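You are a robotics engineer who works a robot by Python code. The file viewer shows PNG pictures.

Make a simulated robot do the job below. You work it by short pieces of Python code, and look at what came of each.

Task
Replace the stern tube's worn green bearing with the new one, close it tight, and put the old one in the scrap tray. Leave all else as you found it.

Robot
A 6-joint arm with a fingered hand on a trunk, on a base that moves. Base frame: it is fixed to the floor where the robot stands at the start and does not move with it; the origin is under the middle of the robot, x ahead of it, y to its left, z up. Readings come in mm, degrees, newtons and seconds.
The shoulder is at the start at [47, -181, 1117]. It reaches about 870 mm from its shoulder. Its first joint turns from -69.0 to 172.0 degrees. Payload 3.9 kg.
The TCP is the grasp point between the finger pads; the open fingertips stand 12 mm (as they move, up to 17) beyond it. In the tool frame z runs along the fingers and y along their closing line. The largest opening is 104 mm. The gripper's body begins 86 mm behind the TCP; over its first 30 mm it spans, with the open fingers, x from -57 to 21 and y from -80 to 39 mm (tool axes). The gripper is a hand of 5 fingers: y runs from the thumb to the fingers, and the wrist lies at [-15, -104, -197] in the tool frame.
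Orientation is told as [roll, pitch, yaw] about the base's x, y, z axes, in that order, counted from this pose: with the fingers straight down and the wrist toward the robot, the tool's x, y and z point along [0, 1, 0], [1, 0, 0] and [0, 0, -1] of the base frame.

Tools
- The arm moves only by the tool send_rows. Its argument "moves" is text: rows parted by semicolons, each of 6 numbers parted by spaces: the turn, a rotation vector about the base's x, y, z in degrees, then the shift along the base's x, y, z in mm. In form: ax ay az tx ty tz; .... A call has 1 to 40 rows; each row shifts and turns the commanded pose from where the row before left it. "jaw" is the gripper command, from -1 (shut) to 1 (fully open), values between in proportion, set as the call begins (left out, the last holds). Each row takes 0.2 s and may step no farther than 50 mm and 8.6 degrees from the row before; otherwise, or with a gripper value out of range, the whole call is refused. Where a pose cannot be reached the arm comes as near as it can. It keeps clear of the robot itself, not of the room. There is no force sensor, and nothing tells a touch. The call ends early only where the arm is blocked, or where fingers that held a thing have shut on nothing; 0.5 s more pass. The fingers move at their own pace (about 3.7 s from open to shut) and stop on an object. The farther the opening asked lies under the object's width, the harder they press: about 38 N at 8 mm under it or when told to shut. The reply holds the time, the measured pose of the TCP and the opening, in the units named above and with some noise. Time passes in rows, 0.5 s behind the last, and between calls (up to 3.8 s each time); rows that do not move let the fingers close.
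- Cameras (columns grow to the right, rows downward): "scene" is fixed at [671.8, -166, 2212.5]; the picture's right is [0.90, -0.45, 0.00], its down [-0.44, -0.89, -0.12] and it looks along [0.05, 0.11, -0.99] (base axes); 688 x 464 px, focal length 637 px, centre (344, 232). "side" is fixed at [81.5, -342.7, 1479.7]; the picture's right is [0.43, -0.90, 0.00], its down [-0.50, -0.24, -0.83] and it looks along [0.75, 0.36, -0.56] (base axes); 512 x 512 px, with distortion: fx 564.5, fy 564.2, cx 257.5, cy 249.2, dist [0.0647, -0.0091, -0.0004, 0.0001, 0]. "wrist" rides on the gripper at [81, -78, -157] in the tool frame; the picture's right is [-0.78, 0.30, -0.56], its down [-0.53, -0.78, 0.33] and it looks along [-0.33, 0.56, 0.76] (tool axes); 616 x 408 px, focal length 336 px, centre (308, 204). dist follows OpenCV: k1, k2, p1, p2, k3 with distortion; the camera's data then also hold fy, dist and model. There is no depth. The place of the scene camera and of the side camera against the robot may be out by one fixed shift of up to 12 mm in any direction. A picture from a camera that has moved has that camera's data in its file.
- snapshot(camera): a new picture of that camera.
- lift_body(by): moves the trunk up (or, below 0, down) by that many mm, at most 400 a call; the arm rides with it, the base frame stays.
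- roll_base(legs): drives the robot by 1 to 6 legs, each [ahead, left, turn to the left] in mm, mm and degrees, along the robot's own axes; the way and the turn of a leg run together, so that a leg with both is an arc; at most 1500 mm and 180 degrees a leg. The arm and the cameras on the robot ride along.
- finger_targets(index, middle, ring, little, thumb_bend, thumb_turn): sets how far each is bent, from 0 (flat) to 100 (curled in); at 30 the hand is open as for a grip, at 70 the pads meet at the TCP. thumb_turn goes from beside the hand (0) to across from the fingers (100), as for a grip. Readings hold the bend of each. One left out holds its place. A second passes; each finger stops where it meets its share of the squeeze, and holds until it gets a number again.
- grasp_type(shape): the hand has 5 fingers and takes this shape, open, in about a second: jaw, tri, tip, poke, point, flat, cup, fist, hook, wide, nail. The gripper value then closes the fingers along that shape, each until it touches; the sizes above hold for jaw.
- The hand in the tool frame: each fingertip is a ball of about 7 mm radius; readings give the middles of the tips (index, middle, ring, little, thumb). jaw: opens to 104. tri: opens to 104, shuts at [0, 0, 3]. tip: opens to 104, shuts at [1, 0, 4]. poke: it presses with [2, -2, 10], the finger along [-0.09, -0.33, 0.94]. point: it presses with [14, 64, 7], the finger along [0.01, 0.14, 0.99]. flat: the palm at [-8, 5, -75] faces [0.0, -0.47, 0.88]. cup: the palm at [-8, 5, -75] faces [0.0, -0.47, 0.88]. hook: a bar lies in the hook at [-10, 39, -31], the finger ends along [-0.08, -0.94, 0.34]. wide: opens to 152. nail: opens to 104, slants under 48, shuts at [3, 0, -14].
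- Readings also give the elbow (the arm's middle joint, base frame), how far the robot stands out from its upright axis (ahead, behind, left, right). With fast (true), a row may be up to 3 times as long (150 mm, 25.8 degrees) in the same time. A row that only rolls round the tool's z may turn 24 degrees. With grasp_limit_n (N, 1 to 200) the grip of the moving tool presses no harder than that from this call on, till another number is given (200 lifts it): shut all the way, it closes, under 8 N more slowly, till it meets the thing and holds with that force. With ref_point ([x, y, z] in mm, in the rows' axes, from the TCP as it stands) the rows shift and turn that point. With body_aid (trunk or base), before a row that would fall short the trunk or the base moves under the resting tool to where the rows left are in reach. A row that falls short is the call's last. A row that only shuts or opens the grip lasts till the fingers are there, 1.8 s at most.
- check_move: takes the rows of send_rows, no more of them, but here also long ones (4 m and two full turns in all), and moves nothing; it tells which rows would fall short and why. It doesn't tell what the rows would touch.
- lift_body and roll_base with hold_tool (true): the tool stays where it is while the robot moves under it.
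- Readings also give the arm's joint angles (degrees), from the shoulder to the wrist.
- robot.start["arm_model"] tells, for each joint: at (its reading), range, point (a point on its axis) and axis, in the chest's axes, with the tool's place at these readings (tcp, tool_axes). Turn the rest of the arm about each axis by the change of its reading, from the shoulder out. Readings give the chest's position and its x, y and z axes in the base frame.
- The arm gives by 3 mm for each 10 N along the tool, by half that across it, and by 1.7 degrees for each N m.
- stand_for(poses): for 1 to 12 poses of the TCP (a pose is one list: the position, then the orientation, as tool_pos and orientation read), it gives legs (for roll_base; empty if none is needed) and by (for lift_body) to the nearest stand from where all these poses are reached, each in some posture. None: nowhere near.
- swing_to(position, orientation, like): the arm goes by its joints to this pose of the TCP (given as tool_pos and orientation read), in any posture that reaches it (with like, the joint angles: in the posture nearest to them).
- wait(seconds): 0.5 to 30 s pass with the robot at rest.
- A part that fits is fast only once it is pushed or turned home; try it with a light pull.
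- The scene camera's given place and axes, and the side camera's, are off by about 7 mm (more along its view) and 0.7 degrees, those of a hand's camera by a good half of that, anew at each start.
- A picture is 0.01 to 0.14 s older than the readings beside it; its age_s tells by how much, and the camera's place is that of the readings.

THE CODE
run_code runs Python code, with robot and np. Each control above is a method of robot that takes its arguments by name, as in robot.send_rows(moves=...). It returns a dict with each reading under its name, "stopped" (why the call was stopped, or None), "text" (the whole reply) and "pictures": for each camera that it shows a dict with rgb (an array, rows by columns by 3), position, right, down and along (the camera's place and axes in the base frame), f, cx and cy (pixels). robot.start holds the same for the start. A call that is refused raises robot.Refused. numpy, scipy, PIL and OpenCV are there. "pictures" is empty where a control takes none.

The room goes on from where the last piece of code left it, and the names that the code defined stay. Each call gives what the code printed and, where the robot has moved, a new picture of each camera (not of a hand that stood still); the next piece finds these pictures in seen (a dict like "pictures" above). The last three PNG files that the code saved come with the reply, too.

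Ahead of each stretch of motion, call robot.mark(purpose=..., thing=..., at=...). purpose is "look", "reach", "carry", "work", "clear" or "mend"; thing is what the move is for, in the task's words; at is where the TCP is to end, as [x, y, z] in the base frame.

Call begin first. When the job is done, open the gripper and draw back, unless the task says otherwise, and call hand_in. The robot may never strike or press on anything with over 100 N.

Request:
begin()

```text
The code runs in /workdir/runs/start0.
t: 0.0
tool_pos: [432.4, -430.5, 1104.5]
orientation: [0.0, 0.0, 0.1]
grip_width: 103.9
shape: jaw
bend: [30.0, 30.0, 30.0, 30.0, 30.0, 97.0]
fingertips: [[5.8, 58.0, 2.9], [-10.8, 58.4, 3.6], [-28.2, 59.0, 0.0], [-43.4, 57.0, -19.1], [0.0, -58.9, 1.7]]
joint angles: [41.1, 90.6, 0.0, 120.0, 88.4, -86.4, 30.0]
elbow: [72.2, -512.8, 1135.7]
trunk travel left (down, up): [-227.0, 230.0]
robot x, y, heading: [1.3, -1.9, -0.1]
stands out: [509.0, 284.0, 284.0, 582.0]
chest position: [7.8, -4.4, 1121.6]
chest axes: [[0.9901, 0.0006, -0.1402], [0.0, 1.0, 0.004], [0.1402, -0.0039, 0.9901]]
at 0 s; pictures: scene, wrist, side
```

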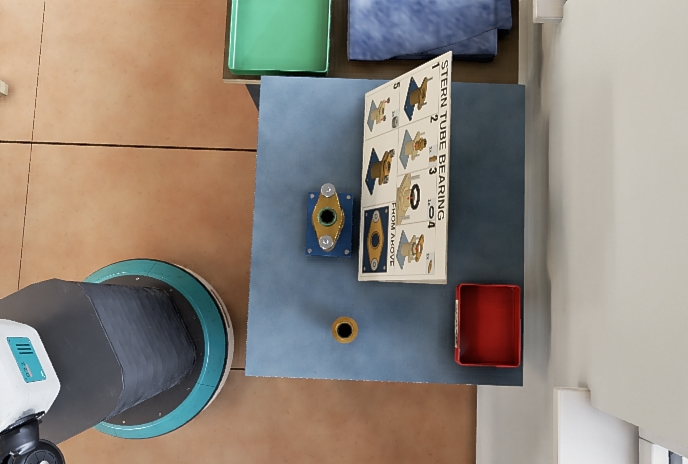

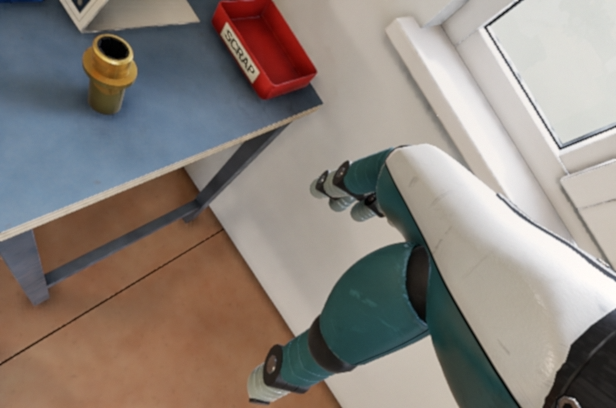

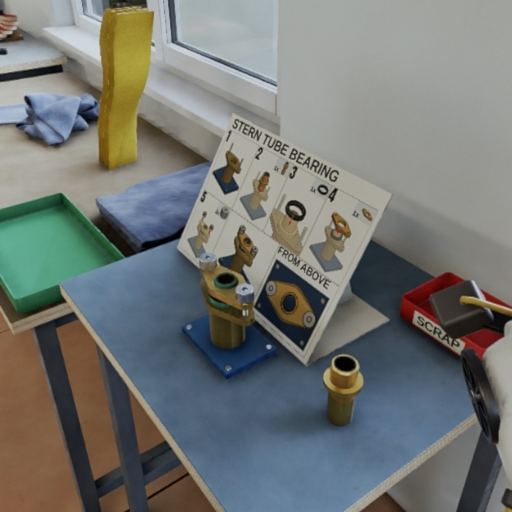

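```python
from PIL import Image
import cv2, os
print(robot.start.keys())
P=robot.start['pictures']
for k,v in P.items():
    print(k,{a:b for a,b in v.items() if a!='rgb'})
print(robot.start['arm_model'])
def crop(p,box,s,name):
    rgb=p['rgb'] if isinstance(p,dict) else p
    im=Image.fromarray(np.asarray(rgb).astype(np.uint8)).crop(box)
    im=im.resize((int(im.width*s),int(im.height*s)),Image.LANCZOS); im.save(name)
crop(P['side'],(170,100,400,380),4,'a.png')
crop(P['scene'],(290,40,470,300),4,'b.png')
crop(P['side'],(170,240,290,385),7,'c.png')
```

```text
dict_keys(['stopped', 'text', 't', 'tool_pos', 'orientation', 'grip_width', 'shape', 'bend', 'fingertips', 'joint angles', 'elbow', 'trunk travel left (down, up)', 'robot x, y, heading', 'stands out', 'chest position', 'chest axes', 'pictures', 'arm_model'])
scene {'position': array([ 671.8, -166. , 2212.5]), 'right': array([ 0.8954, -0.4454,  0.    ]), 'down': array([-0.4422, -0.8891, -0.1184]), 'along': array([ 0.0527,  0.106 , -0.993 ]), 'f': 637.4, 'cx': 344.0, 'cy': 232.0, 'age_s': 0.084}
wrist {'position': array([ 354.8, -348.7, 1262.8]), 'right': array([ 0.2953, -0.7764,  0.5568]), 'down': array([-0.7778, -0.5338, -0.3318]), 'along': array([ 0.5548, -0.3351, -0.7615]), 'f': 335.6, 'cx': 308.0, 'cy': 204.0, 'age_s': 0.05}
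side {'position': array([  81.5, -342.7, 1479.7]), 'right': array([ 0.4286, -0.9035,  0.    ]), 'down': array([-0.5045, -0.2393, -0.8296]), 'along': array([ 0.7495,  0.3556, -0.5584]), 'f': 564.5, 'cx': 257.5, 'cy': 249.2, 'fy': 564.2, 'dist': array([ 0.0647, -0.0091, -0.0004,  0.0001,  0.    ]), 'model': 'radial', 'age_s': 0.105}
{'at': [41.15, 90.61, 0.0, 120.04, 88.44, -86.44, 30.01], 'range': [[-66.0, 170.0], [-23.0, 147.0], [0.0, 0.0], [2.0, 144.0], [-164.0, 164.0], [-115.0, 115.0], [-172.0, 172.0]], 'point': [[38.7, -107.2, 1.4], [38.7, -176.9, 1.6], [37.9, -276.1, 2.8], [58.6, -507.7, 25.3], [133.2, -484.8, 90.1], [290.0, -434.6, 228.7], [328.9, -434.9, 189.8]], 'axis': [[-0.0006, -1.0, 0.0039], [-0.7524, -0.0022, -0.6587], [0.0, 0.0, 0.0], [-0.6587, 0.014, 0.7523], [0.6551, 0.5025, 0.5642], [0.3521, -0.8638, 0.3604], [0.7079, -0.0062, -0.7063]], 'slides': [False, False, False, False, False, False, False], 'tcp': [421.0, -421.1, 47.9], 'tool_axes': [[0.0014, 1.0, -0.0074], [0.9901, -0.0003, 0.1402], [0.1402, -0.0075, -0.9901]]}
at 0 s; pictures: a.png, b.png, c.png
```

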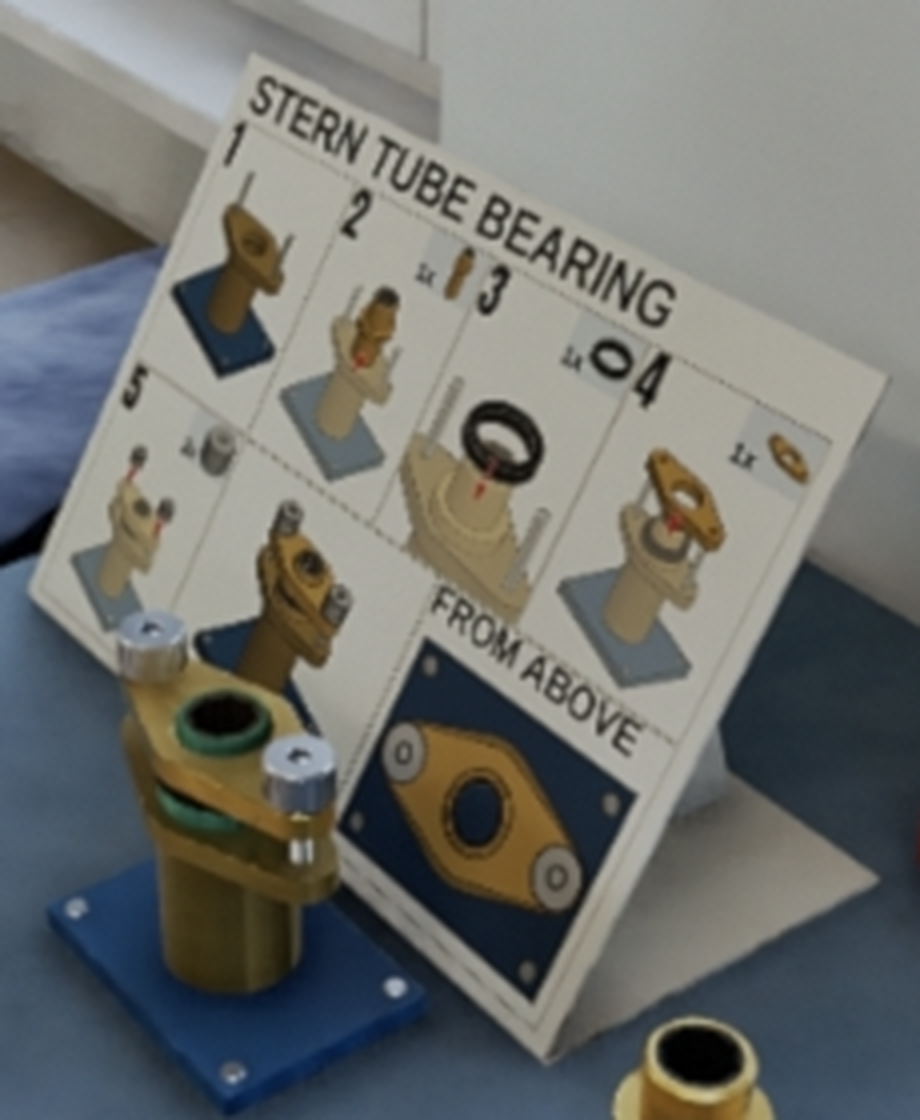

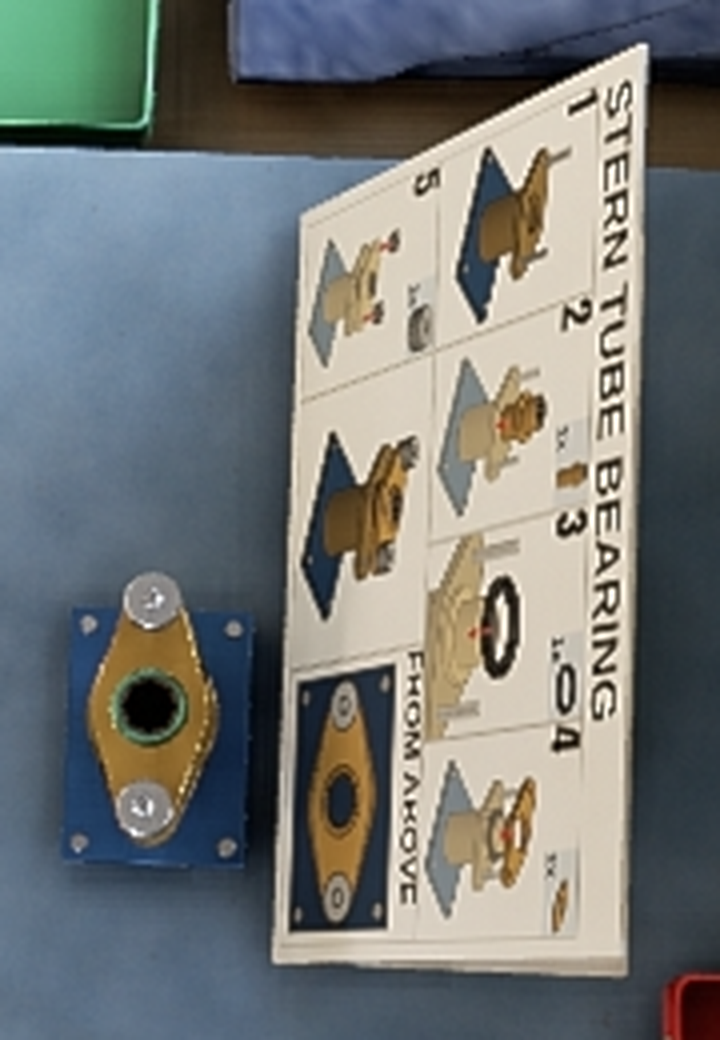

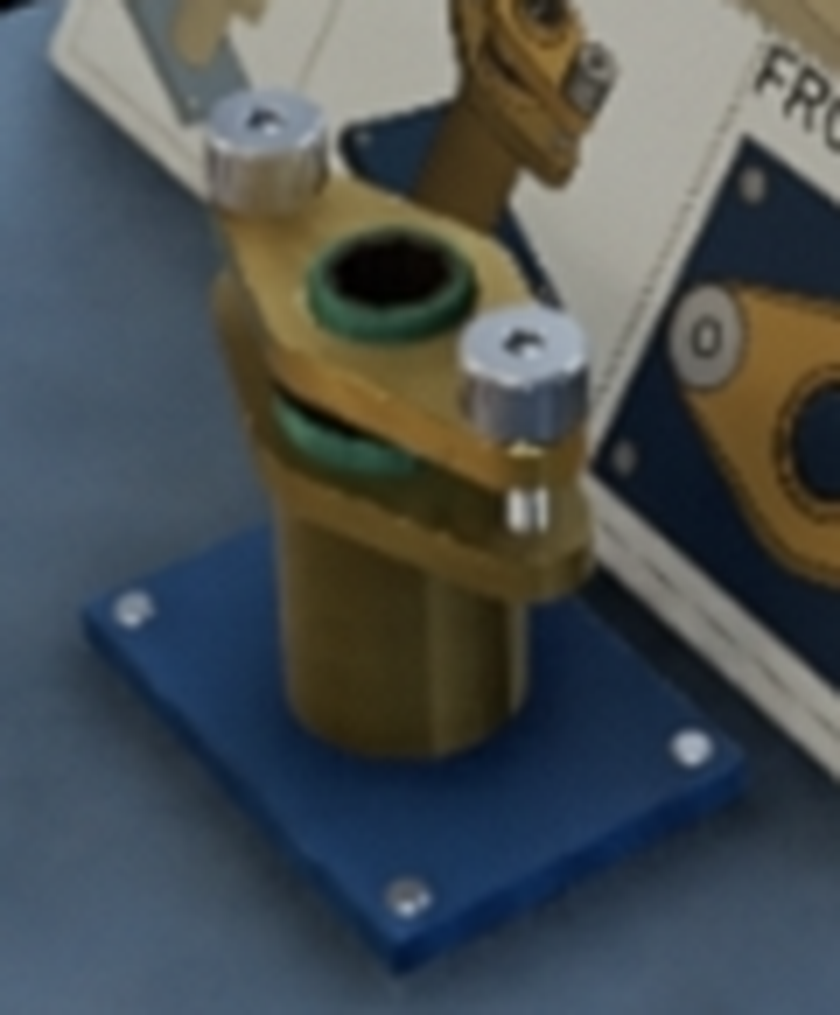

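```python
import time
def snap(cam,n=1):
    acc=None
    for i in range(n):
        r=robot.snapshot(camera=cam); p=r['pictures'][cam]
        acc=p['rgb'].astype(float) if acc is None else acc+p['rgb']
    p=dict(p); p['rgb']=acc/n; p['r']={k:v for k,v in r.items() if k!='pictures'}
    return p
t0=time.time()
S0=snap('scene',8); D0=snap('side',8); W0=snap('wrist',8)
print(time.time()-t0, W0['r']['text'])
def ray(p,u,v):
    x=(u-p['cx'])/p['f']; y=(v-p['cy'])/p.get('fy',p['f'])
    if 'dist' in p:
        K=np.array([[p['f'],0,p['cx']],[0,p['fy'],p['cy']],[0,0,1]])
        x,y=cv2.undistortPoints(np.array([[[u,v]]],float),K,np.array(p['dist']))[0,0]
    d=x*np.array(p['right'])+y*np.array(p['down'])+np.array(p['along'])
    return np.array(p['position'],float),d/np.linalg.norm(d)
def proj(p,X):
    X=np.atleast_2d(np.array(X,float))-np.array(p['position'])
    z=X@np.array(p['along']); x=X@np.array(p['right'])/z; y=X@np.array(p['down'])/z
    if 'dist' in p:
        k1,k2,p1,p2,k3=p['dist']; r2=x*x+y*y; s=1+k1*r2+k2*r2**2+k3*r2**3
        x,y=x*s+2*p1*x*y+p2*(r2+2*x*x), y*s+p1*(r2+2*y*y)+2*p2*x*y
    return np.stack([x*p['f']+p['cx'],y*p.get('fy',p['f'])+p['cy']],1)
def tri(*obs):
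    A=np.zeros((3,3));b=np.zeros(3)
    for p,u,v in obs:
        o,d=ray(p,u,v); M=np.eye(3)-np.outer(d,d); A+=M;b+=M@o
    X=np.linalg.solve(A,b)
    res=[np.linalg.norm(np.cross(X-ray(p,u,v)[0],ray(p,u,v)[1])) for p,u,v in obs]
    return X.round(1),np.round(res,1)
def onz(p,u,v,z):
    o,d=ray(p,u,v); return o+d*(z-o[2])/d[2]
crop(D0,(170,240,290,385),7,'a.png')
crop(S0,(295,175,365,265),11,'b.png')
crop(W0,(50,0,190,130),7,'c.png')
```

```text
5.687424659729004 taken
at 0 s; pictures: a.png, b.png, c.png
```

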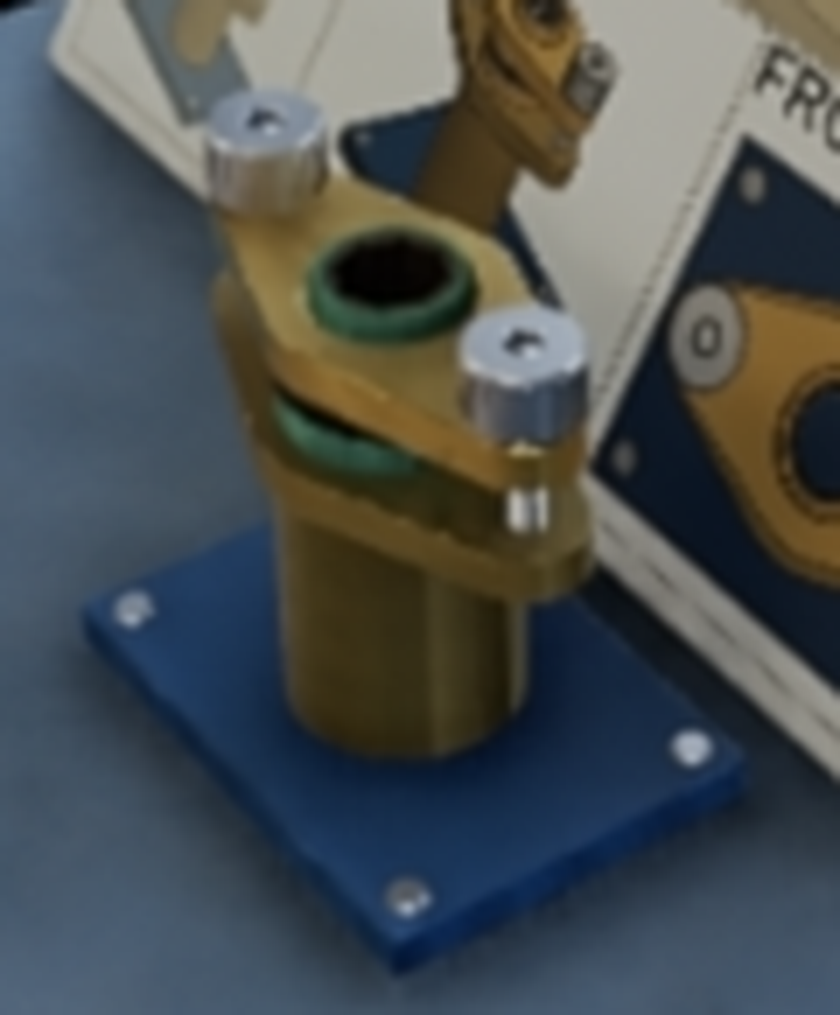

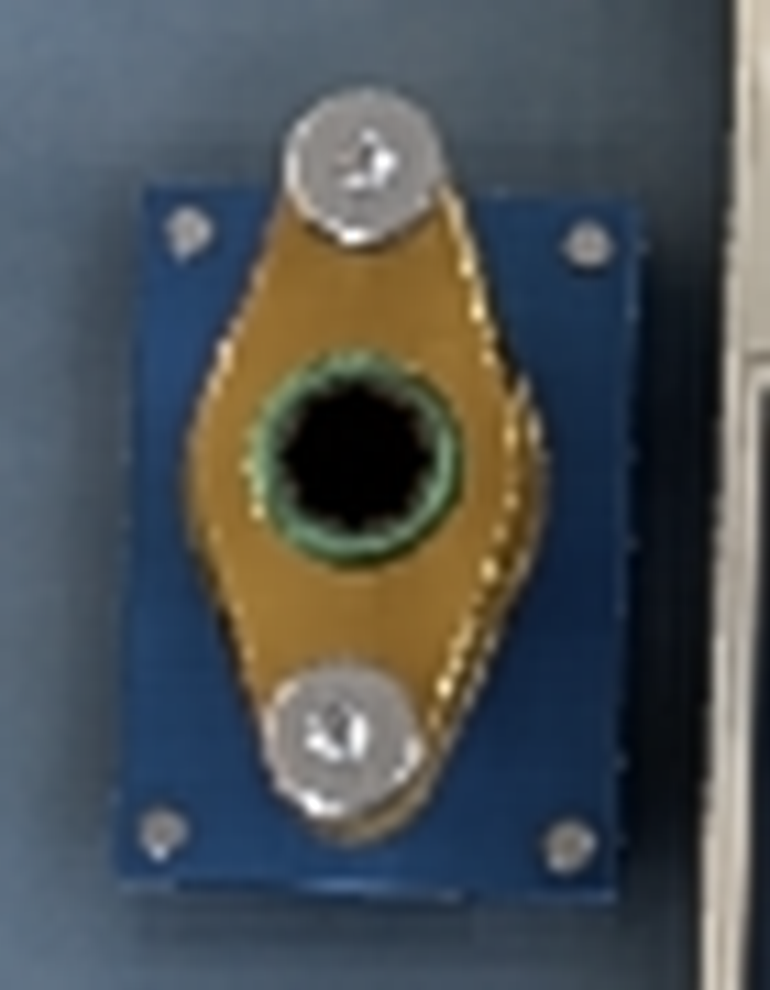

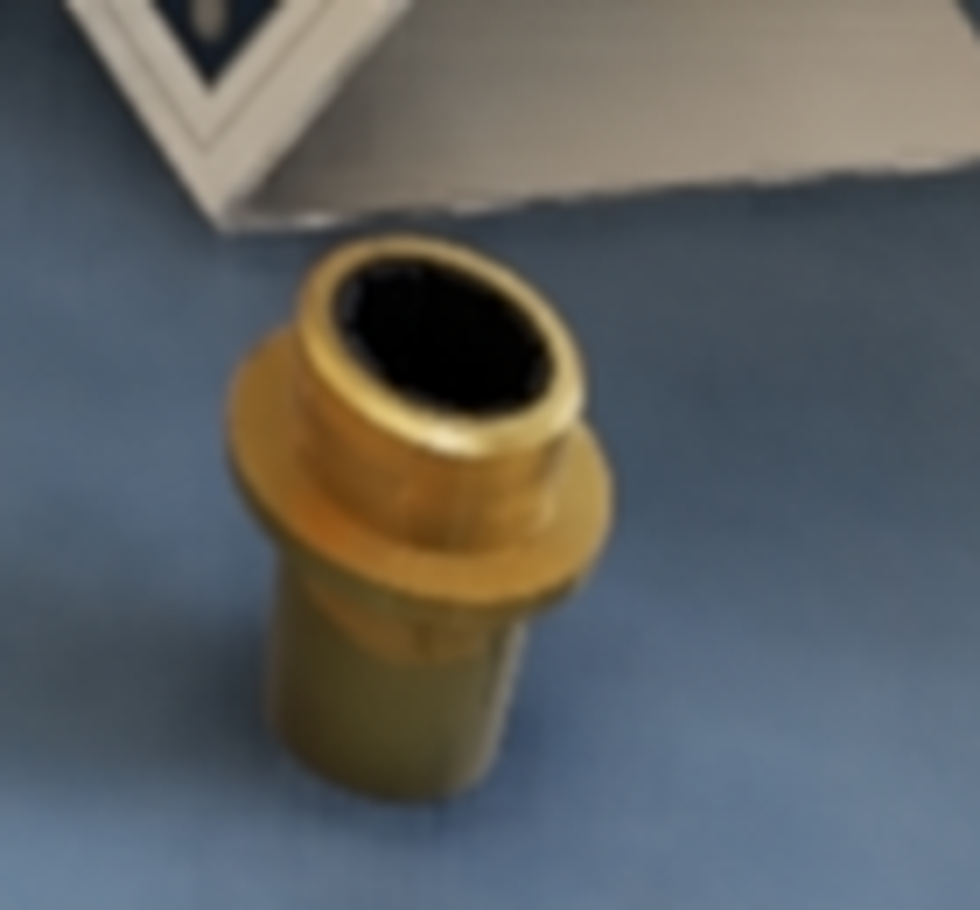

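```python
sd=lambda x,y:(D0,170+x/7,240+y/7)
sc=lambda x,y:(S0,295+x/11,175+y/11)
wr=lambda x,y:(W0,50+x/7,y/7)
pts={'nutFar':(sd(266,122),sc(364,163)),'nutNear':(sd(524,345),sc(342,735)),'old':(sd(391,275),sc(355,455)),
's1':(sd(133,607),sc(187,230)),'s2':(sd(408,895),sc(161,830)),'s3':(sd(691,746),sc(568,845))}
for k,v in pts.items(): print(k,tri(*v))
print('new',tri((D0,345,363.5),(S0,344.5,329.5)),tri((D0,345,363.5),(S0,344.5,329.5),wr(442,338)),tri((S0,344.5,329.5),wr(442,338)))
print('card br',tri((D0,170+548/4,100+1062/4),(S0,290+273/4,40+962/4)),tri((S0,290+273/4,40+962/4),wr(222,232)))
print('card tl',tri((D0,170+251/4,100+54/4),(S0,290+647/4,40+44/4)))
print('card tr',tri((D0,170+889/4,100+377/4),(S0,290+627/4,40+958/4)))
print('card bl',tri((D0,170+28/4,100+595/4),(S0,290+301/4,40+215/4)))
print('table far-left',tri((D0,60,284),(S0,261,76)))
print('table corner right',tri((W0,323,102),(S0,523,385)))
crop(D0,(310,340,380,435),10,'a.png')
crop(S0,(320,305,370,355),16,'b.png')
crop(D0,(170,100,400,380),4,'c.png')
```

```text
nutFar (array([747.9,  63. , 940.5]), array([2., 2.]))
nutNear (array([697.7, -30.4, 939.8]), array([1.6, 1.6]))
old (array([723.1,  16.7, 926.6]), array([1.7, 1.7]))
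s1 (array([717.7,  92.1, 800. ]), array([2.4, 2.4]))
s2 (array([659.4, -16.9, 799.3]), array([1.3, 1.3]))
s3 (array([731.9, -56.6, 800.4]), array([1.1, 1.1]))
new (array([ 653.6, -206.8,  897.6]), array([1.4, 1.4])) (array([ 652.6, -206. ,  895.2]), array([3.3, 0.8, 3.4])) (array([ 652.6, -204.6,  891. ]), array([1.2, 1.2]))
card br (array([ 727.6, -126.6,  790.2]), array([1., 1.])) (array([ 726.3, -123.8,  785.8]), array([2.1, 2.1]))
card tl (array([1064.9,  175.9, 1064.6]), array([3.3, 3.3]))
card tr (array([ 859.2, -201.8, 1066.9]), array([0.9, 0.9]))
card bl (array([933.1, 253.5, 790.7]), array([2.3, 2.3]))
table far-left (array([735.5, 403.5, 781.7]), array([3.6, 3.6]))
table corner right (array([ 946.4, -495.1,  794.4]), array([6.2, 6.2]))
at 0 s; pictures: a.png, b.png, c.png
```

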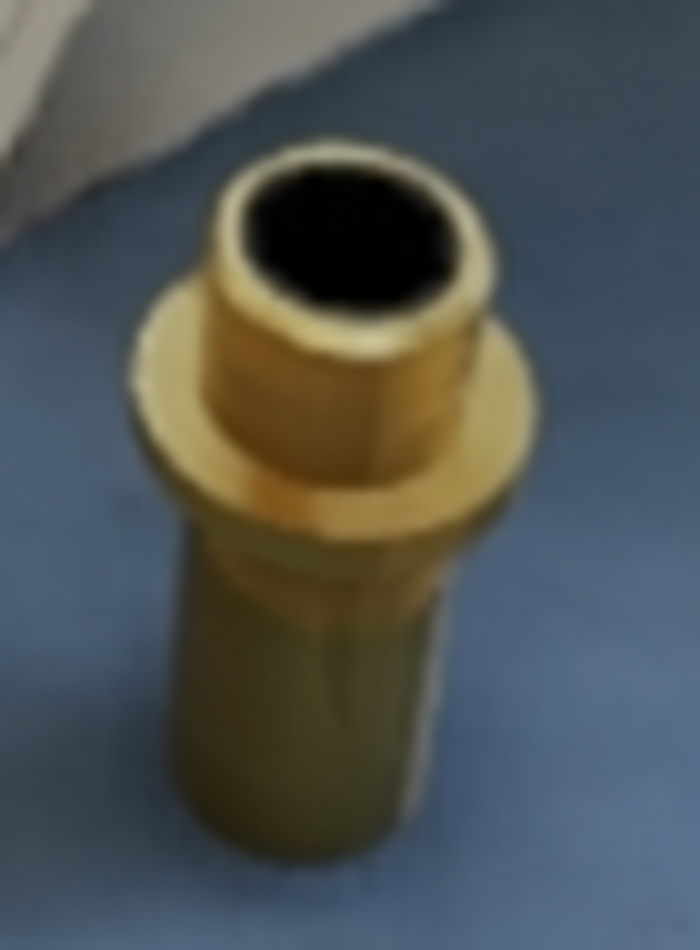

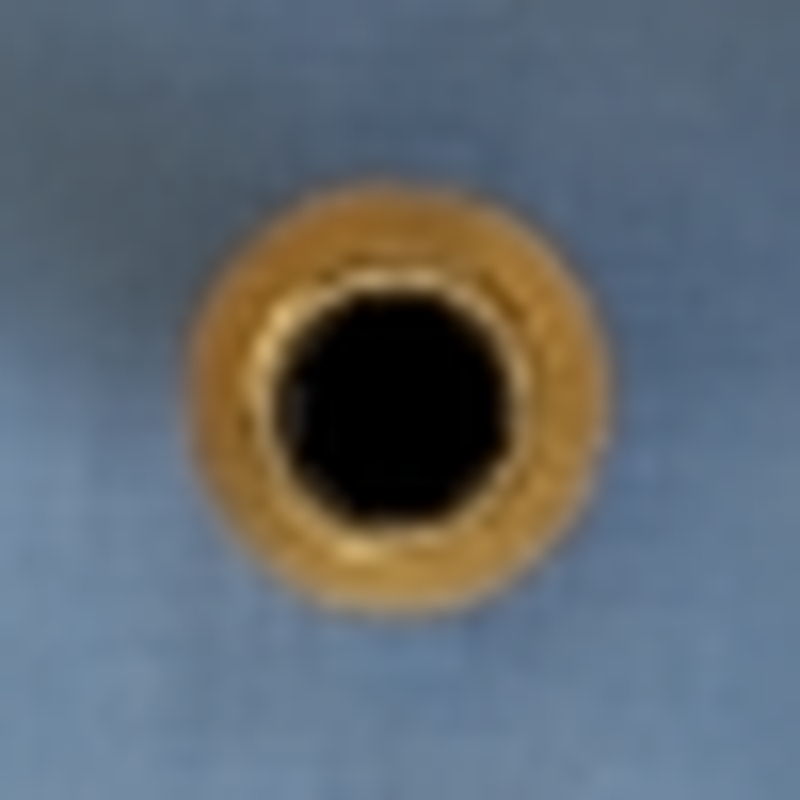

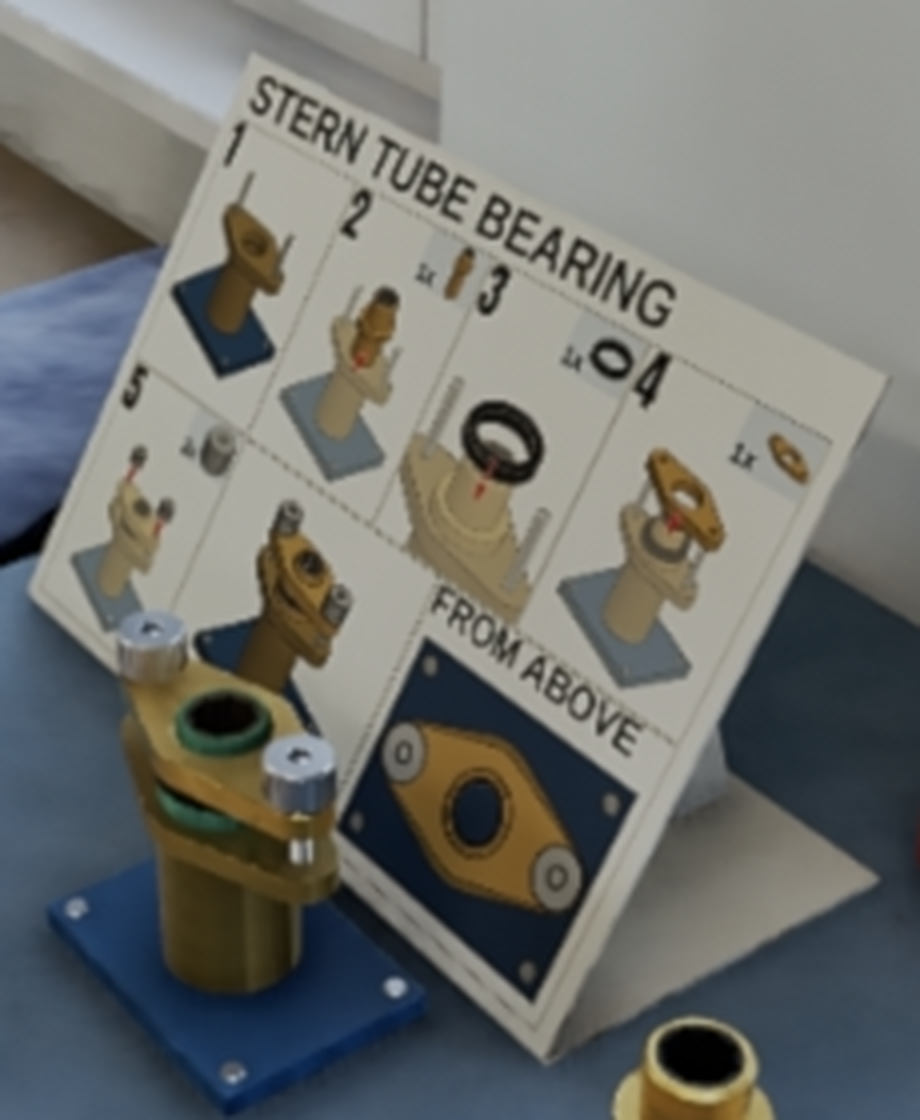

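```python
from scipy.spatial.transform import Rotation as Rot
from scipy.optimize import least_squares
for n,(u,v) in dict(nr=(246,376),nl=(261,76),fr=(523,385),fl=(525,85)).items(): print(n,onz(S0,u,v,788).round())
for n,(u,v) in dict(a=(457,284),b=(521,286),c=(521,367),d=(455,365)).items(): print('tray',n,onz(S0,u,v,828).round())
AM=robot.start['arm_model']
q0=np.array(AM['at']); Pj=np.array(AM['point']); Aj=np.array(AM['axis']); RNG=np.array(AM['range'])
R0=np.array([[0,1,0],[1,0,0],[0,0,-1]],float).T
def Rof(o): return Rot.from_euler('xyz',o,degrees=True).as_matrix()@R0
def oriof(R): return Rot.from_matrix(R@R0.T).as_euler('xyz',degrees=True)
def fk(q,cp,cR,allp=False):
    R=np.eye(3);t=np.zeros(3);pts=[]
    for i in range(7):
        pts.append(cR@(R@Pj[i]+t)+cp)
        if i==2: continue
        Ri=Rot.from_rotvec(Aj[i]/np.linalg.norm(Aj[i])*np.radians(q[i]-q0[i])).as_matrix()
        t=t+R@(Pj[i]-Ri@Pj[i]); R=R@Ri
    p=cR@(R@np.array(AM['tcp'])+t)+cp; Rt=cR@R@np.array(AM['tool_axes']).T
    return (p,Rt,pts) if allp else (p,Rt)
cp0=np.array(robot.start['chest position']); cR0=np.array(robot.start['chest axes']).T
print(fk(q0,cp0,cR0))
idx=[0,1,3,4,5,6]
def ik(p,R,cp,cR,qs):
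    def f(x):
        q=np.zeros(7);q[idx]=x; pp,RR=fk(q,cp,cR)
        return np.r_[pp-p,200*Rot.from_matrix(RR@R.T).as_rotvec()]
    x0=np.clip(np.array(qs)[idx],RNG[idx,0]+.01,RNG[idx,1]-.01)
    s=least_squares(f,x0,bounds=(RNG[idx,0],RNG[idx,1]),max_nfev=30)
    q=np.zeros(7);q[idx]=s.x
    return q,np.linalg.norm(s.fun)
poses=[[698,-30,930,0,0,y] for y in (-90,0,90)]+[[748,63,930,0,0,y] for y in (-90,0,90)]+[[653,-206,880,0,0,0],[930,-350,900,0,0,-20]]
print(robot.stand_for(poses=poses))
```

```text
nr [ 414. -203.  788.]
nl [737. 398. 788.]
fr [ 948. -490.  788.]
fl [1275.  106.  788.]
tray a [ 914. -229.  828.]
tray b [1036. -294.  828.]
tray c [ 954. -446.  828.]
tray d [ 830. -380.  828.]
(array([ 431.34768, -425.43421, 1108.31719]), array([[ 3.48660000e-04,  9.99954050e-01, -8.16859469e-18],
       [ 1.00002970e+00, -2.52720000e-04, -3.55449000e-03],
       [-3.52302000e-03, -1.20000000e-06, -9.99984050e-01]]))
{'stopped': None, 'text': 'legs: None\nby: None', 'legs': None, 'by': None, 'pictures': {}}
at 0 s; pictures: scene, wrist, side
```

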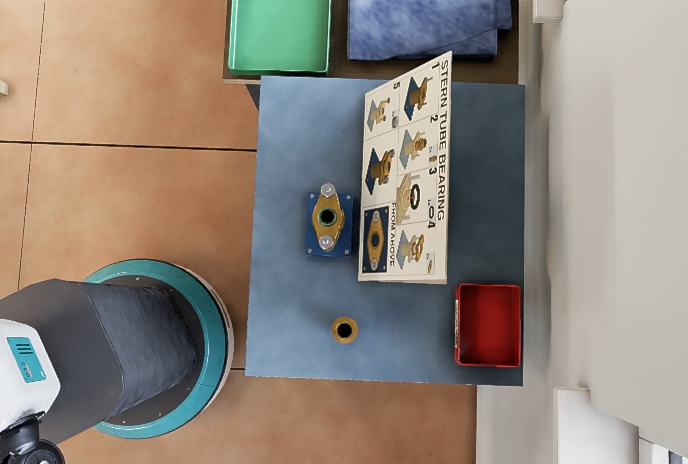

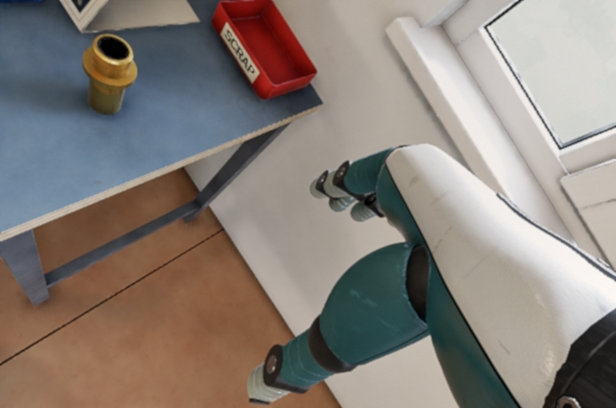

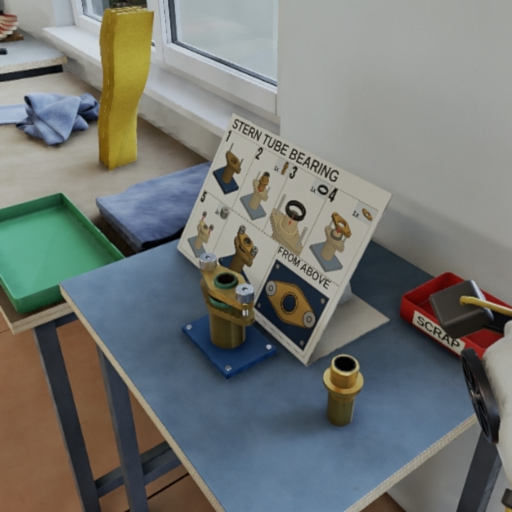

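```python
H=np.array([723.,17.]); e1=np.array([.881,-.473]); e2=np.array([.473,.881])
def T2(a,b): return H+a*e1+b*e2
def Rz(d): return Rot.from_euler('z',d,degrees=True).as_matrix()
def chest(bx,by,hd,lift):
    return Rz(hd)@(cp0-np.array([1.3,-1.9,0]))+np.array([bx,by,lift]), Rz(hd)@cR0
def path_ik(p0,y0,p1,y1,cp,cR,q,n=8):
    for s in np.linspace(0,1,n+1)[1:]:
        q,e=ik(np.array(p0)*(1-s)+np.array(p1)*s,Rof([0,0,y0*(1-s)+y1*s]),cp,cR,q)
    return q,e
def yawrange(p,cp,cR,hd,verbose=False):
    ps,_=fk(q0,cp,cR)
    qc,e=path_ik(ps,hd,p,hd+20,cp,cR,q0,5)
    if e>1: return None
    out=[]
    for sg in (-1,1):
        q=qc;y=hd+20
        while abs(y-hd)<330:
            q2,e=ik(p,Rof([0,0,y+sg*15]),cp,cR,q)
            if e>1 or np.abs(q2-q).max()>60: break
            q=q2;y+=sg*15
            if verbose: print(y,q.round(),fk(q,cp,cR,True)[2][3].round())
        out.append(y)
    return out
t0=time.time()
for hd in (0,):
  for a in (-480,-530):
    for b in (-100,50,200):
      for lift in (0,110,220):
        bx,by=T2(a,b); cp,cR=chest(bx,by,hd,lift)
        print(hd,a,b,lift,(round(bx),round(by)),yawrange(np.array([698,-30,932]),cp,cR,hd),yawrange(np.array([748,63,932]),cp,cR,hd))
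print(time.time()-t0)
```

```text
0 -480 -100 0 (253, 156) None None
0 -480 -100 110 (253, 156) [-10, 80] None
0 -480 -100 220 (253, 156) [-25, 95] [20, 95]
0 -480 50 0 (324, 288) None None
0 -480 50 110 (324, 288) None [-40, 80]
0 -480 50 220 (324, 288) [-100, 110] [-100, 95]
0 -480 200 0 (395, 420) None None
0 -480 200 110 (395, 420) None None
0 -480 200 220 (395, 420) None None
0 -530 -100 0 (209, 180) None None
0 -530 -100 110 (209, 180) [-85, 80] [5, 65]
0 -530 -100 220 (209, 180) [-100, 95] [-10, 95]
0 -530 50 0 (280, 312) None [20, 65]
0 -530 50 110 (280, 312) None [-85, 80]
0 -530 50 220 (280, 312) [-100, 95] [-100, 95]
0 -530 200 0 (351, 444) None None
0 -530 200 110 (351, 444) None None
0 -530 200 220 (351, 444) None [-100, 35]
3.9017746448516846
at 0 s; pictures: none, as the robot has not moved
```

```python
np.set_printoptions(suppress=True,linewidth=160)
bx,by=T2(-530,50); cp,cR=chest(bx,by,0,220)
yawrange(np.array([698,-30,932]),cp,cR,0,True)
for hd in (-28,0,25):
  for a in (-480,-530,-580):
    for b in (-150,-50,50,150):
      for lift in (225,):
        bx,by=T2(a,b); cp,cR=chest(bx,by,hd,lift)
        print(hd,a,b,lift,(round(bx),round(by)),[yawrange(np.array(p),cp,cR,hd) for p in ([698,-30,932],[748,63,932],[723,17,1030],[653,-206,885],[*T2(-90,-130),800],[*T2(-60,150),800],[900,-320,900])])
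```

```text
5 [ -8.  42.   0. 123.  30. -63.  18.] [ 286.  -91. 1094.]
-10 [ -5.  32.   0. 123.  15. -72.  28.] [ 289.  -44. 1058.]
-25 [ -2.  22.   0. 122.   2. -80.  35.] [ 302.    7. 1030.]
-40 [  2.  14.   0. 119. -11. -86.  43.] [ 322.   52. 1015.]
-55 [  6.   8.   0. 115. -22. -91.  52.] [ 345.   87. 1009.]
-70 [ 10.   4.   0. 110. -31. -97.  62.] [ 369.  108. 1009.]
-85 [  15.    2.    0.  104.  -36. -104.   74.] [ 394.  119. 1012.]
-100 [  19.    2.    0.   98.  -38. -112.   86.] [ 419.  123. 1019.]
35 [ -6.  55.   0. 117.  62. -57. -16.] [ 308. -138. 1144.]
50 [ -0.  54.   0. 112.  75. -64. -36.] [ 327. -137. 1142.]
65 [  7.  51.   0. 107.  81. -76. -53.] [ 351. -124. 1128.]
80 [ 14.  46.   0. 101.  82. -91. -68.] [ 380. -105. 1112.]
95 [  21.   41.    0.   95.   80. -104.  -81.] [ 411.  -83. 1099.]
-28 -480 -150 225 (229, 112) [None, None, None, [-8, 127], None, None, None]
-28 -480 -50 225 (276, 200) [None, None, None, [-158, 82], [-8, 97], None, None]
-28 -480 50 225 (324, 288) [[-8, 67], None, None, [-188, 112], [-173, 82], None, None]
-28 -480 150 225 (371, 376) [[-128, 67], [-8, 67], [-23, 37], [-173, 67], [-173, 97], None, None]
-28 -530 -150 225 (185, 136) [None, None, None, [-38, 82], None, None, None]
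-28 -530 -50 225 (232, 224) [None, None, None, [-143, 82], [-8, 157], None, None]
-28 -530 50 225 (280, 312) [[-23, 67], None, None, [-158, 67], [-188, 97], None, None]
-28 -530 150 225 (327, 400) [[-143, 67], [-23, 67], [-38, 37], [-143, 37], [-188, 112], None, None]
-28 -580 -150 225 (141, 159) [None, None, None, [-98, 52], None, None, None]
-28 -580 -50 225 (188, 247) [None, None, None, [-113, 52], [-23, 112], None, None]
-28 -580 50 225 (236, 335) [[-38, 97], None, None, [-128, 37], [-188, 112], None, None]
-28 -580 150 225 (283, 423) [[-158, 82], [-38, 97], [-128, 52], [-113, 7], [-173, 82], None, None]
0 -480 -150 225 (229, 112) [[5, 95], None, None, [-115, 110], [-25, 110], None, None]
0 -480 -50 225 (276, 200) [[-100, 95], [5, 95], [-10, 80], [-115, 110], [-130, 125], None, None]
0 -480 50 225 (324, 288) [[-100, 110], [-100, 95], [-85, 95], None, [-130, 140], [5, 125], None]
0 -480 150 225 (371, 376) [None, [-100, 110], None, None, [20, 230], [-130, 110], None]
0 -530 -150 225 (185, 136) [[-40, 95], [20, 125], [5, 65], [-115, 110], [-145, 125], None, None]
0 -530 -50 225 (232, 224) [[-100, 95], [-40, 95], [-85, 80], [-115, 110], [-130, 125], [20, 125], None]
0 -530 50 225 (280, 312) [[-100, 95], [-100, 95], [-85, 95], [-130, 110], [-130, 125], [-40, 170], None]
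0 -530 150 225 (327, 400) [None, [-100, 95], None, [5, 65], [5, 230], [-145, 125], None]
0 -580 -150 225 (141, 159) [[-145, 110], [-25, 95], [-25, 80], [-160, 110], [-160, 125], [20, 65], None]
0 -580 -50 225 (188, 247) [[-115, 95], [-145, 140], [-85, 80], [-175, 95], [-145, 125], [-25, 95], None]
0 -580 50 225 (236, 335) [[-100, 95], [-115, 95], [-85, 80], [-175, 65], [-145, 125], [-130, 125], None]
0 -580 150 225 (283, 423) [[-100, 95], [-115, 95], None, [-160, 35], [5, 200], [-160, 170], None]
25 -480 -150 225 (229, 112) [[-75, 135], [-75, 120], [-60, 75], None, [-105, 150], [-120, 165], None]
25 -480 -50 225 (276, 200) [None, [-75, 135], None, None, [-105, 240], [-120, 150], None]
25 -480 50 225 (324, 288) [None, None, None, None, None, [-105, 150], None]
25 -480 150 225 (371, 376) [None, None, None, None, None, [-105, 165], None]
25 -530 -150 225 (185, 136) [[-75, 135], [-75, 120], [-45, 120], None, [-105, 150], [-105, 135], None]
25 -530 -50 225 (232, 224) [None, [-75, 135], None, None, [45, 240], [-135, 165], None]
25 -530 50 225 (280, 312) [None, None, None, None, None, [-105, 150], None]
25 -530 150 225 (327, 400) [None, None, None, None, None, [-105, 150], None]
25 -580 -150 225 (141, 159) [[-75, 120], [-90, 120], [-60, 105], None, [-105, 150], [-75, 105], None]
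25 -580 -50 225 (188, 247) [None, [-75, 120], None, None, [-120, 255], [-135, 150], None]
25 -580 50 225 (236, 335) [None, None, None, None, None, [-120, 150], None]
25 -580 150 225 (283, 423) [None, None, None, None, None, [30, 195], None]
at 0 s; pictures: none, as the robot has not moved
```

```python
robot.mark(purpose="reach",thing="near nut of the stern tube",at=[698,-30,940])
r=robot.lift_body(by=220); print(r['text'])
cp0=np.array(r['chest position']); cR0=np.array(r['chest axes']).T
for hd in (0,8):
  for a in (-520,-550,-580):
    for b in (-60,-20,20,60):
        bx,by=T2(a,b); cp,cR=chest(bx,by,hd,0)
        print(hd,a,b,(round(bx),round(by)),[yawrange(np.array(p),cp,cR,hd) for p in ([698,-30,945],[748,63,945],[723,17,1030],[653,-206,890],[*T2(-90,-130),805],[*T2(-60,150),805])])
```

```text
t: 3.3
tool_pos: [432.5, -429.1, 1324.4]
orientation: [0.0, -0.1, 0.1]
grip_width: 103.9
shape: jaw
bend: [30.0, 30.0, 30.0, 30.0, 30.0, 97.0]
fingertips: [[5.8, 58.0, 2.9], [-10.8, 58.4, 3.6], [-28.2, 59.0, 0.0], [-43.4, 57.0, -19.1], [0.0, -58.9, 1.7]]
joint angles: [9.2, 119.4, 0.0, 114.4, 104.5, -52.7, 26.9]
elbow: [13.6, -470.1, 1507.8]
trunk travel left (down, up): [-447.0, 10.0]
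robot x, y, heading: [1.3, -1.9, -0.1]
stands out: [509.0, 284.0, 284.0, 553.0]
chest position: [-30.3, -5.8, 1343.3]
chest axes: [[1.0, 0.0, -0.0008], [0.0, 1.0, 0.0041], [0.0008, -0.0041, 1.0]]
0 -520 -60 (236, 210) [[-100, 95], [-40, 95], [-85, 80], [-130, 110], [-130, 125], [20, 95]]
0 -520 -20 (255, 245) [[-100, 95], [-115, 95], [-85, 80], [-130, 110], [-130, 125], [5, 110]]
0 -520 20 (274, 281) [[-100, 95], [-100, 95], [-85, 80], [-130, 110], [-130, 125], [-25, 125]]
0 -520 60 (293, 316) [[-100, 95], [-100, 95], [-85, 80], [-145, 110], [-130, 125], [-145, 155]]
0 -550 -60 (210, 224) [[-115, 95], [-130, 125], [-100, 80], [-175, 95], [-145, 125], [-10, 80]]
0 -550 -20 (229, 260) [[-115, 95], [-115, 110], [-85, 80], [-175, 95], [-145, 125], [-25, 95]]
0 -550 20 (248, 295) [[-100, 95], [-115, 95], [-85, 80], [-175, 80], [-145, 125], [-100, 110]]
0 -550 60 (267, 330) [[-100, 95], [-115, 95], [-85, 80], [-175, 80], [-145, 125], [-130, 125]]
0 -580 -60 (184, 238) [[-115, 95], [-115, 110], [-100, 80], [-145, 80], [-160, 140], [-55, 80]]
0 -580 -20 (203, 274) [[-115, 95], [-130, 110], [-100, 80], [-145, 65], [-145, 125], [-70, 80]]
0 -580 20 (221, 309) [[-115, 95], [-145, 125], [-100, 80], [-145, 65], [-145, 125], [-100, 95]]
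0 -580 60 (240, 344) [[-115, 95], [-115, 95], [-85, 80], [-145, 50], [-145, 125], [-115, 95]]
8 -520 -60 (236, 210) [[-92, 103], [-107, 103], [-77, 88], [-107, 118], [-122, 133], [-92, 118]]
8 -520 -20 (255, 245) [[-92, 103], [-92, 103], [-77, 88], [28, 118], [-122, 133], [-122, 133]]
8 -520 20 (274, 281) [[-92, 103], [-92, 103], [-77, 103], [28, 118], [-122, 133], [-152, 163]]
8 -520 60 (293, 316) [None, [-92, 103], None, None, [-122, 148], [-152, 178]]
8 -550 -60 (210, 224) [[-92, 103], [-107, 103], [-77, 88], [-122, 148], [-122, 133], [-77, 103]]
8 -550 -20 (229, 260) [[-92, 103], [-107, 103], [-77, 88], [-122, 148], [-122, 133], [-107, 118]]
8 -550 20 (248, 295) [[-92, 103], [-107, 103], [-77, 88], [-137, 103], [-122, 133], [-122, 133]]
8 -550 60 (267, 330) [[-92, 103], [-92, 103], [-62, 43], [13, 88], [13, 178], [-152, 148]]
8 -580 -60 (184, 238) [[-107, 103], [-137, 118], [-92, 88], [-167, 88], [-137, 133], [-77, 88]]
8 -580 -20 (203, 274) [[-107, 103], [-107, 103], [-77, 88], [-167, 88], [-137, 133], [-92, 103]]
8 -580 20 (221, 309) [[-92, 103], [-107, 103], [-77, 88], [-167, 73], [-137, 133], [-107, 103]]
8 -580 60 (240, 344) [[-92, 103], [-107, 103], [-77, 88], [-167, 58], [13, 193], [-122, 118]]
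at 3 s; pictures: scene, wrist, side
```

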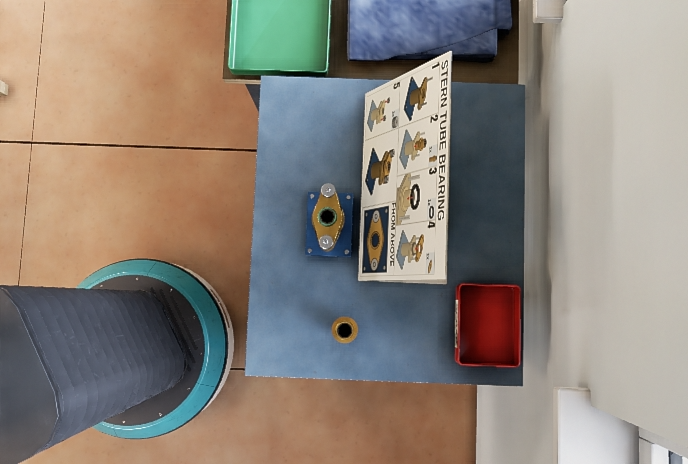

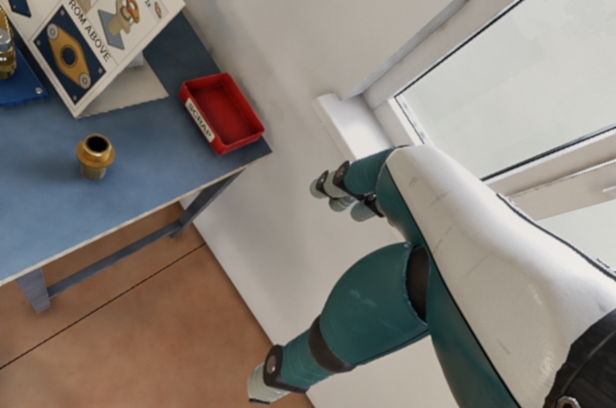

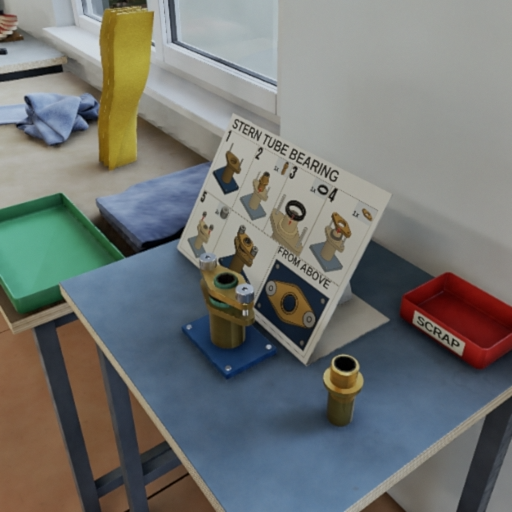

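```python
W1=snap('wrist',4); D1=snap('side',4)
qup=np.array(r['joint angles'])
def yawrange2(p,cp,cR,hd,verbose=False):
    best=None
    for y0 in (-30,60,-120):
        qc,e=ik(p,Rof([0,0,y0+hd]),cp,cR,[10,135,0,80,130,-30,30])
        if e>1 or qc[1]<90: continue
        out=[]
        for sg in (-1,1):
            q=qc;y=hd+y0
            while abs(y-hd)<400:
                q2,e=ik(p,Rof([0,0,y+sg*15]),cp,cR,q)
                if e>1 or np.abs(q2-q).max()>60: break
                q=q2;y+=sg*15
                if verbose: print(y,q.round(),fk(q,cp,cR,True)[2][3].round())
            out.append(y)
        if best is None or out[1]-out[0]>best[1]-best[0]: best=out
        if verbose: break
    return best
t0=time.time()
for (a,b) in ((-520,-300),(-580,-300),(-560,-100),(-620,-100),(-560,100),(-620,100)):
    bx,by=T2(a,b)
    base=np.degrees(np.arctan2(17-by,723-bx))
    for dh in (42,50,58):
        hd=round(base+dh)
        cp,cR=chest(bx,by,hd,0)
        print(hd,a,b,(round(bx),round(by)),[yawrange2(np.array(p),cp,cR,hd) for p in ([698,-30,945],[748,63,945],[723,17,1030],[653,-206,890],[*T2(-90,-130),805],[*T2(-60,150),805])])
print(time.time()-t0)
```

```text
44 -520 -300 (123, -1) [None, None, [-31, 59], [104, 179], None, None]
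52 -520 -300 (123, -1) [None, None, [-68, 7], None, None, None]
60 -520 -300 (123, -1) [None, None, [-75, -45], None, None, None]
41 -580 -300 (70, 27) [None, None, [-19, 101], None, None, None]
49 -580 -300 (70, 27) [None, None, None, None, None, None]
57 -580 -300 (70, 27) [None, None, [-123, -33], None, None, None]
24 -560 -100 (182, 194) [None, None, [-51, 54], None, None, None]
32 -560 -100 (182, 194) [[92, 137], None, None, None, None, None]
40 -560 -100 (182, 194) [None, None, [-80, -65], None, None, None]
23 -620 -100 (129, 222) [None, None, [-52, 38], None, None, None]
31 -620 -100 (129, 222) [None, None, None, None, None, None]
39 -620 -100 (129, 222) [None, None, [-141, -51], None, None, None]
4 -560 100 (277, 370) [None, None, [-71, 34], None, None, None]
12 -560 100 (277, 370) [None, None, [-108, -48], None, None, None]
20 -560 100 (277, 370) [None, None, [-100, -85], None, None, None]
5 -620 100 (224, 398) [None, None, [-70, 20], None, None, None]
13 -620 100 (224, 398) [None, None, [-107, -32], None, None, None]
21 -620 100 (224, 398) [None, None, [-159, -69], None, None, None]
6.970970630645752
at 3 s; pictures: none, as the robot has not moved
```

```python
robot.mark(purpose="reach",thing="near nut of the stern tube",at=[698,-30,940])
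r=robot.roll_base(legs=[[225,280,0]]); print(r['text'])
W2=snap('wrist',4)
cp=np.array(r['chest position']); cR=np.array(r['chest axes']).T
qa=np.array(r['joint angles'])
for tgt,y in (([670,-60,1110],10),([670,-60,1110],30),([680,-50,1080],30)):
    qb,e=ik(np.array(tgt),Rof([0,0,y]),cp,cR,[20,50,0,120,50,-80,0]); print(qb.round(),e)
    for s in np.linspace(0,1,6):
        p,R=fk(qa*(1-s)+qb*s,cp,cR); print(p.round(),oriof(R).round())
```

```text
t: 6.3
tool_pos: [659.1, -148.2, 1324.6]
orientation: [0.0, -0.1, 0.0]
grip_width: 103.9
shape: jaw
bend: [30.0, 30.0, 30.0, 30.0, 30.0, 97.0]
fingertips: [[5.8, 58.0, 2.9], [-10.8, 58.4, 3.6], [-28.2, 59.0, 0.0], [-43.4, 57.0, -19.1], [0.0, -58.9, 1.7]]
joint angles: [9.2, 119.5, 0.0, 114.3, 104.7, -52.7, 26.7]
elbow: [243.2, -187.4, 1510.5]
trunk travel left (down, up): [-446.0, 11.0]
robot x, y, heading: [229.0, 278.3, -0.1]
stands out: [510.0, 302.0, 284.0, 552.0]
chest position: [197.8, 275.8, 1342.4]
chest axes: [[1.0, -0.0018, -0.0009], [0.0018, 1.0, 0.0035], [0.0009, -0.0035, 1.0]]
[ 12.  51.   0. 126.  50. -87.  19.] 2.866464792352531e-13
[ 659. -146. 1328.] [-0. -0. -0.]
[ 657. -149. 1271.] [-1.  2.  4.]
[ 658. -140. 1218.] [-1.  3.  7.]
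[ 662. -121. 1173.] [-1.  2. 10.]
[ 667.  -94. 1137.] [-1.  1. 11.]
[ 670.  -60. 1110.] [ 0.  0. 10.]
[ 13.  58.   0. 121.  69. -80.  -1.] 4.5057009173629577e-13
[ 659. -146. 1328.] [-0. -0. -0.]
[ 656. -148. 1277.] [-0.  2.  6.]
[ 657. -140. 1228.] [ 0.  2. 13.]
[ 660. -122. 1183.] [ 0.  2. 19.]
[ 665.  -95. 1143.] [ 0.  1. 25.]
[ 670.  -60. 1110.] [-0.  0. 30.]
[ 14.  48.   0. 119.  61. -84.  -4.] 2.601615437899601e-13
[ 659. -146. 1328.] [-0. -0. -0.]
[ 658. -152. 1271.] [-0.  1.  7.]
[ 662. -146. 1216.] [-0.  2. 13.]
[ 667. -125. 1164.] [-0.  2. 19.]
[ 674.  -93. 1118.] [-0.  1. 25.]
[ 680.  -50. 1080.] [ 0.  0. 30.]
at 6 s; pictures: scene, wrist, side
```

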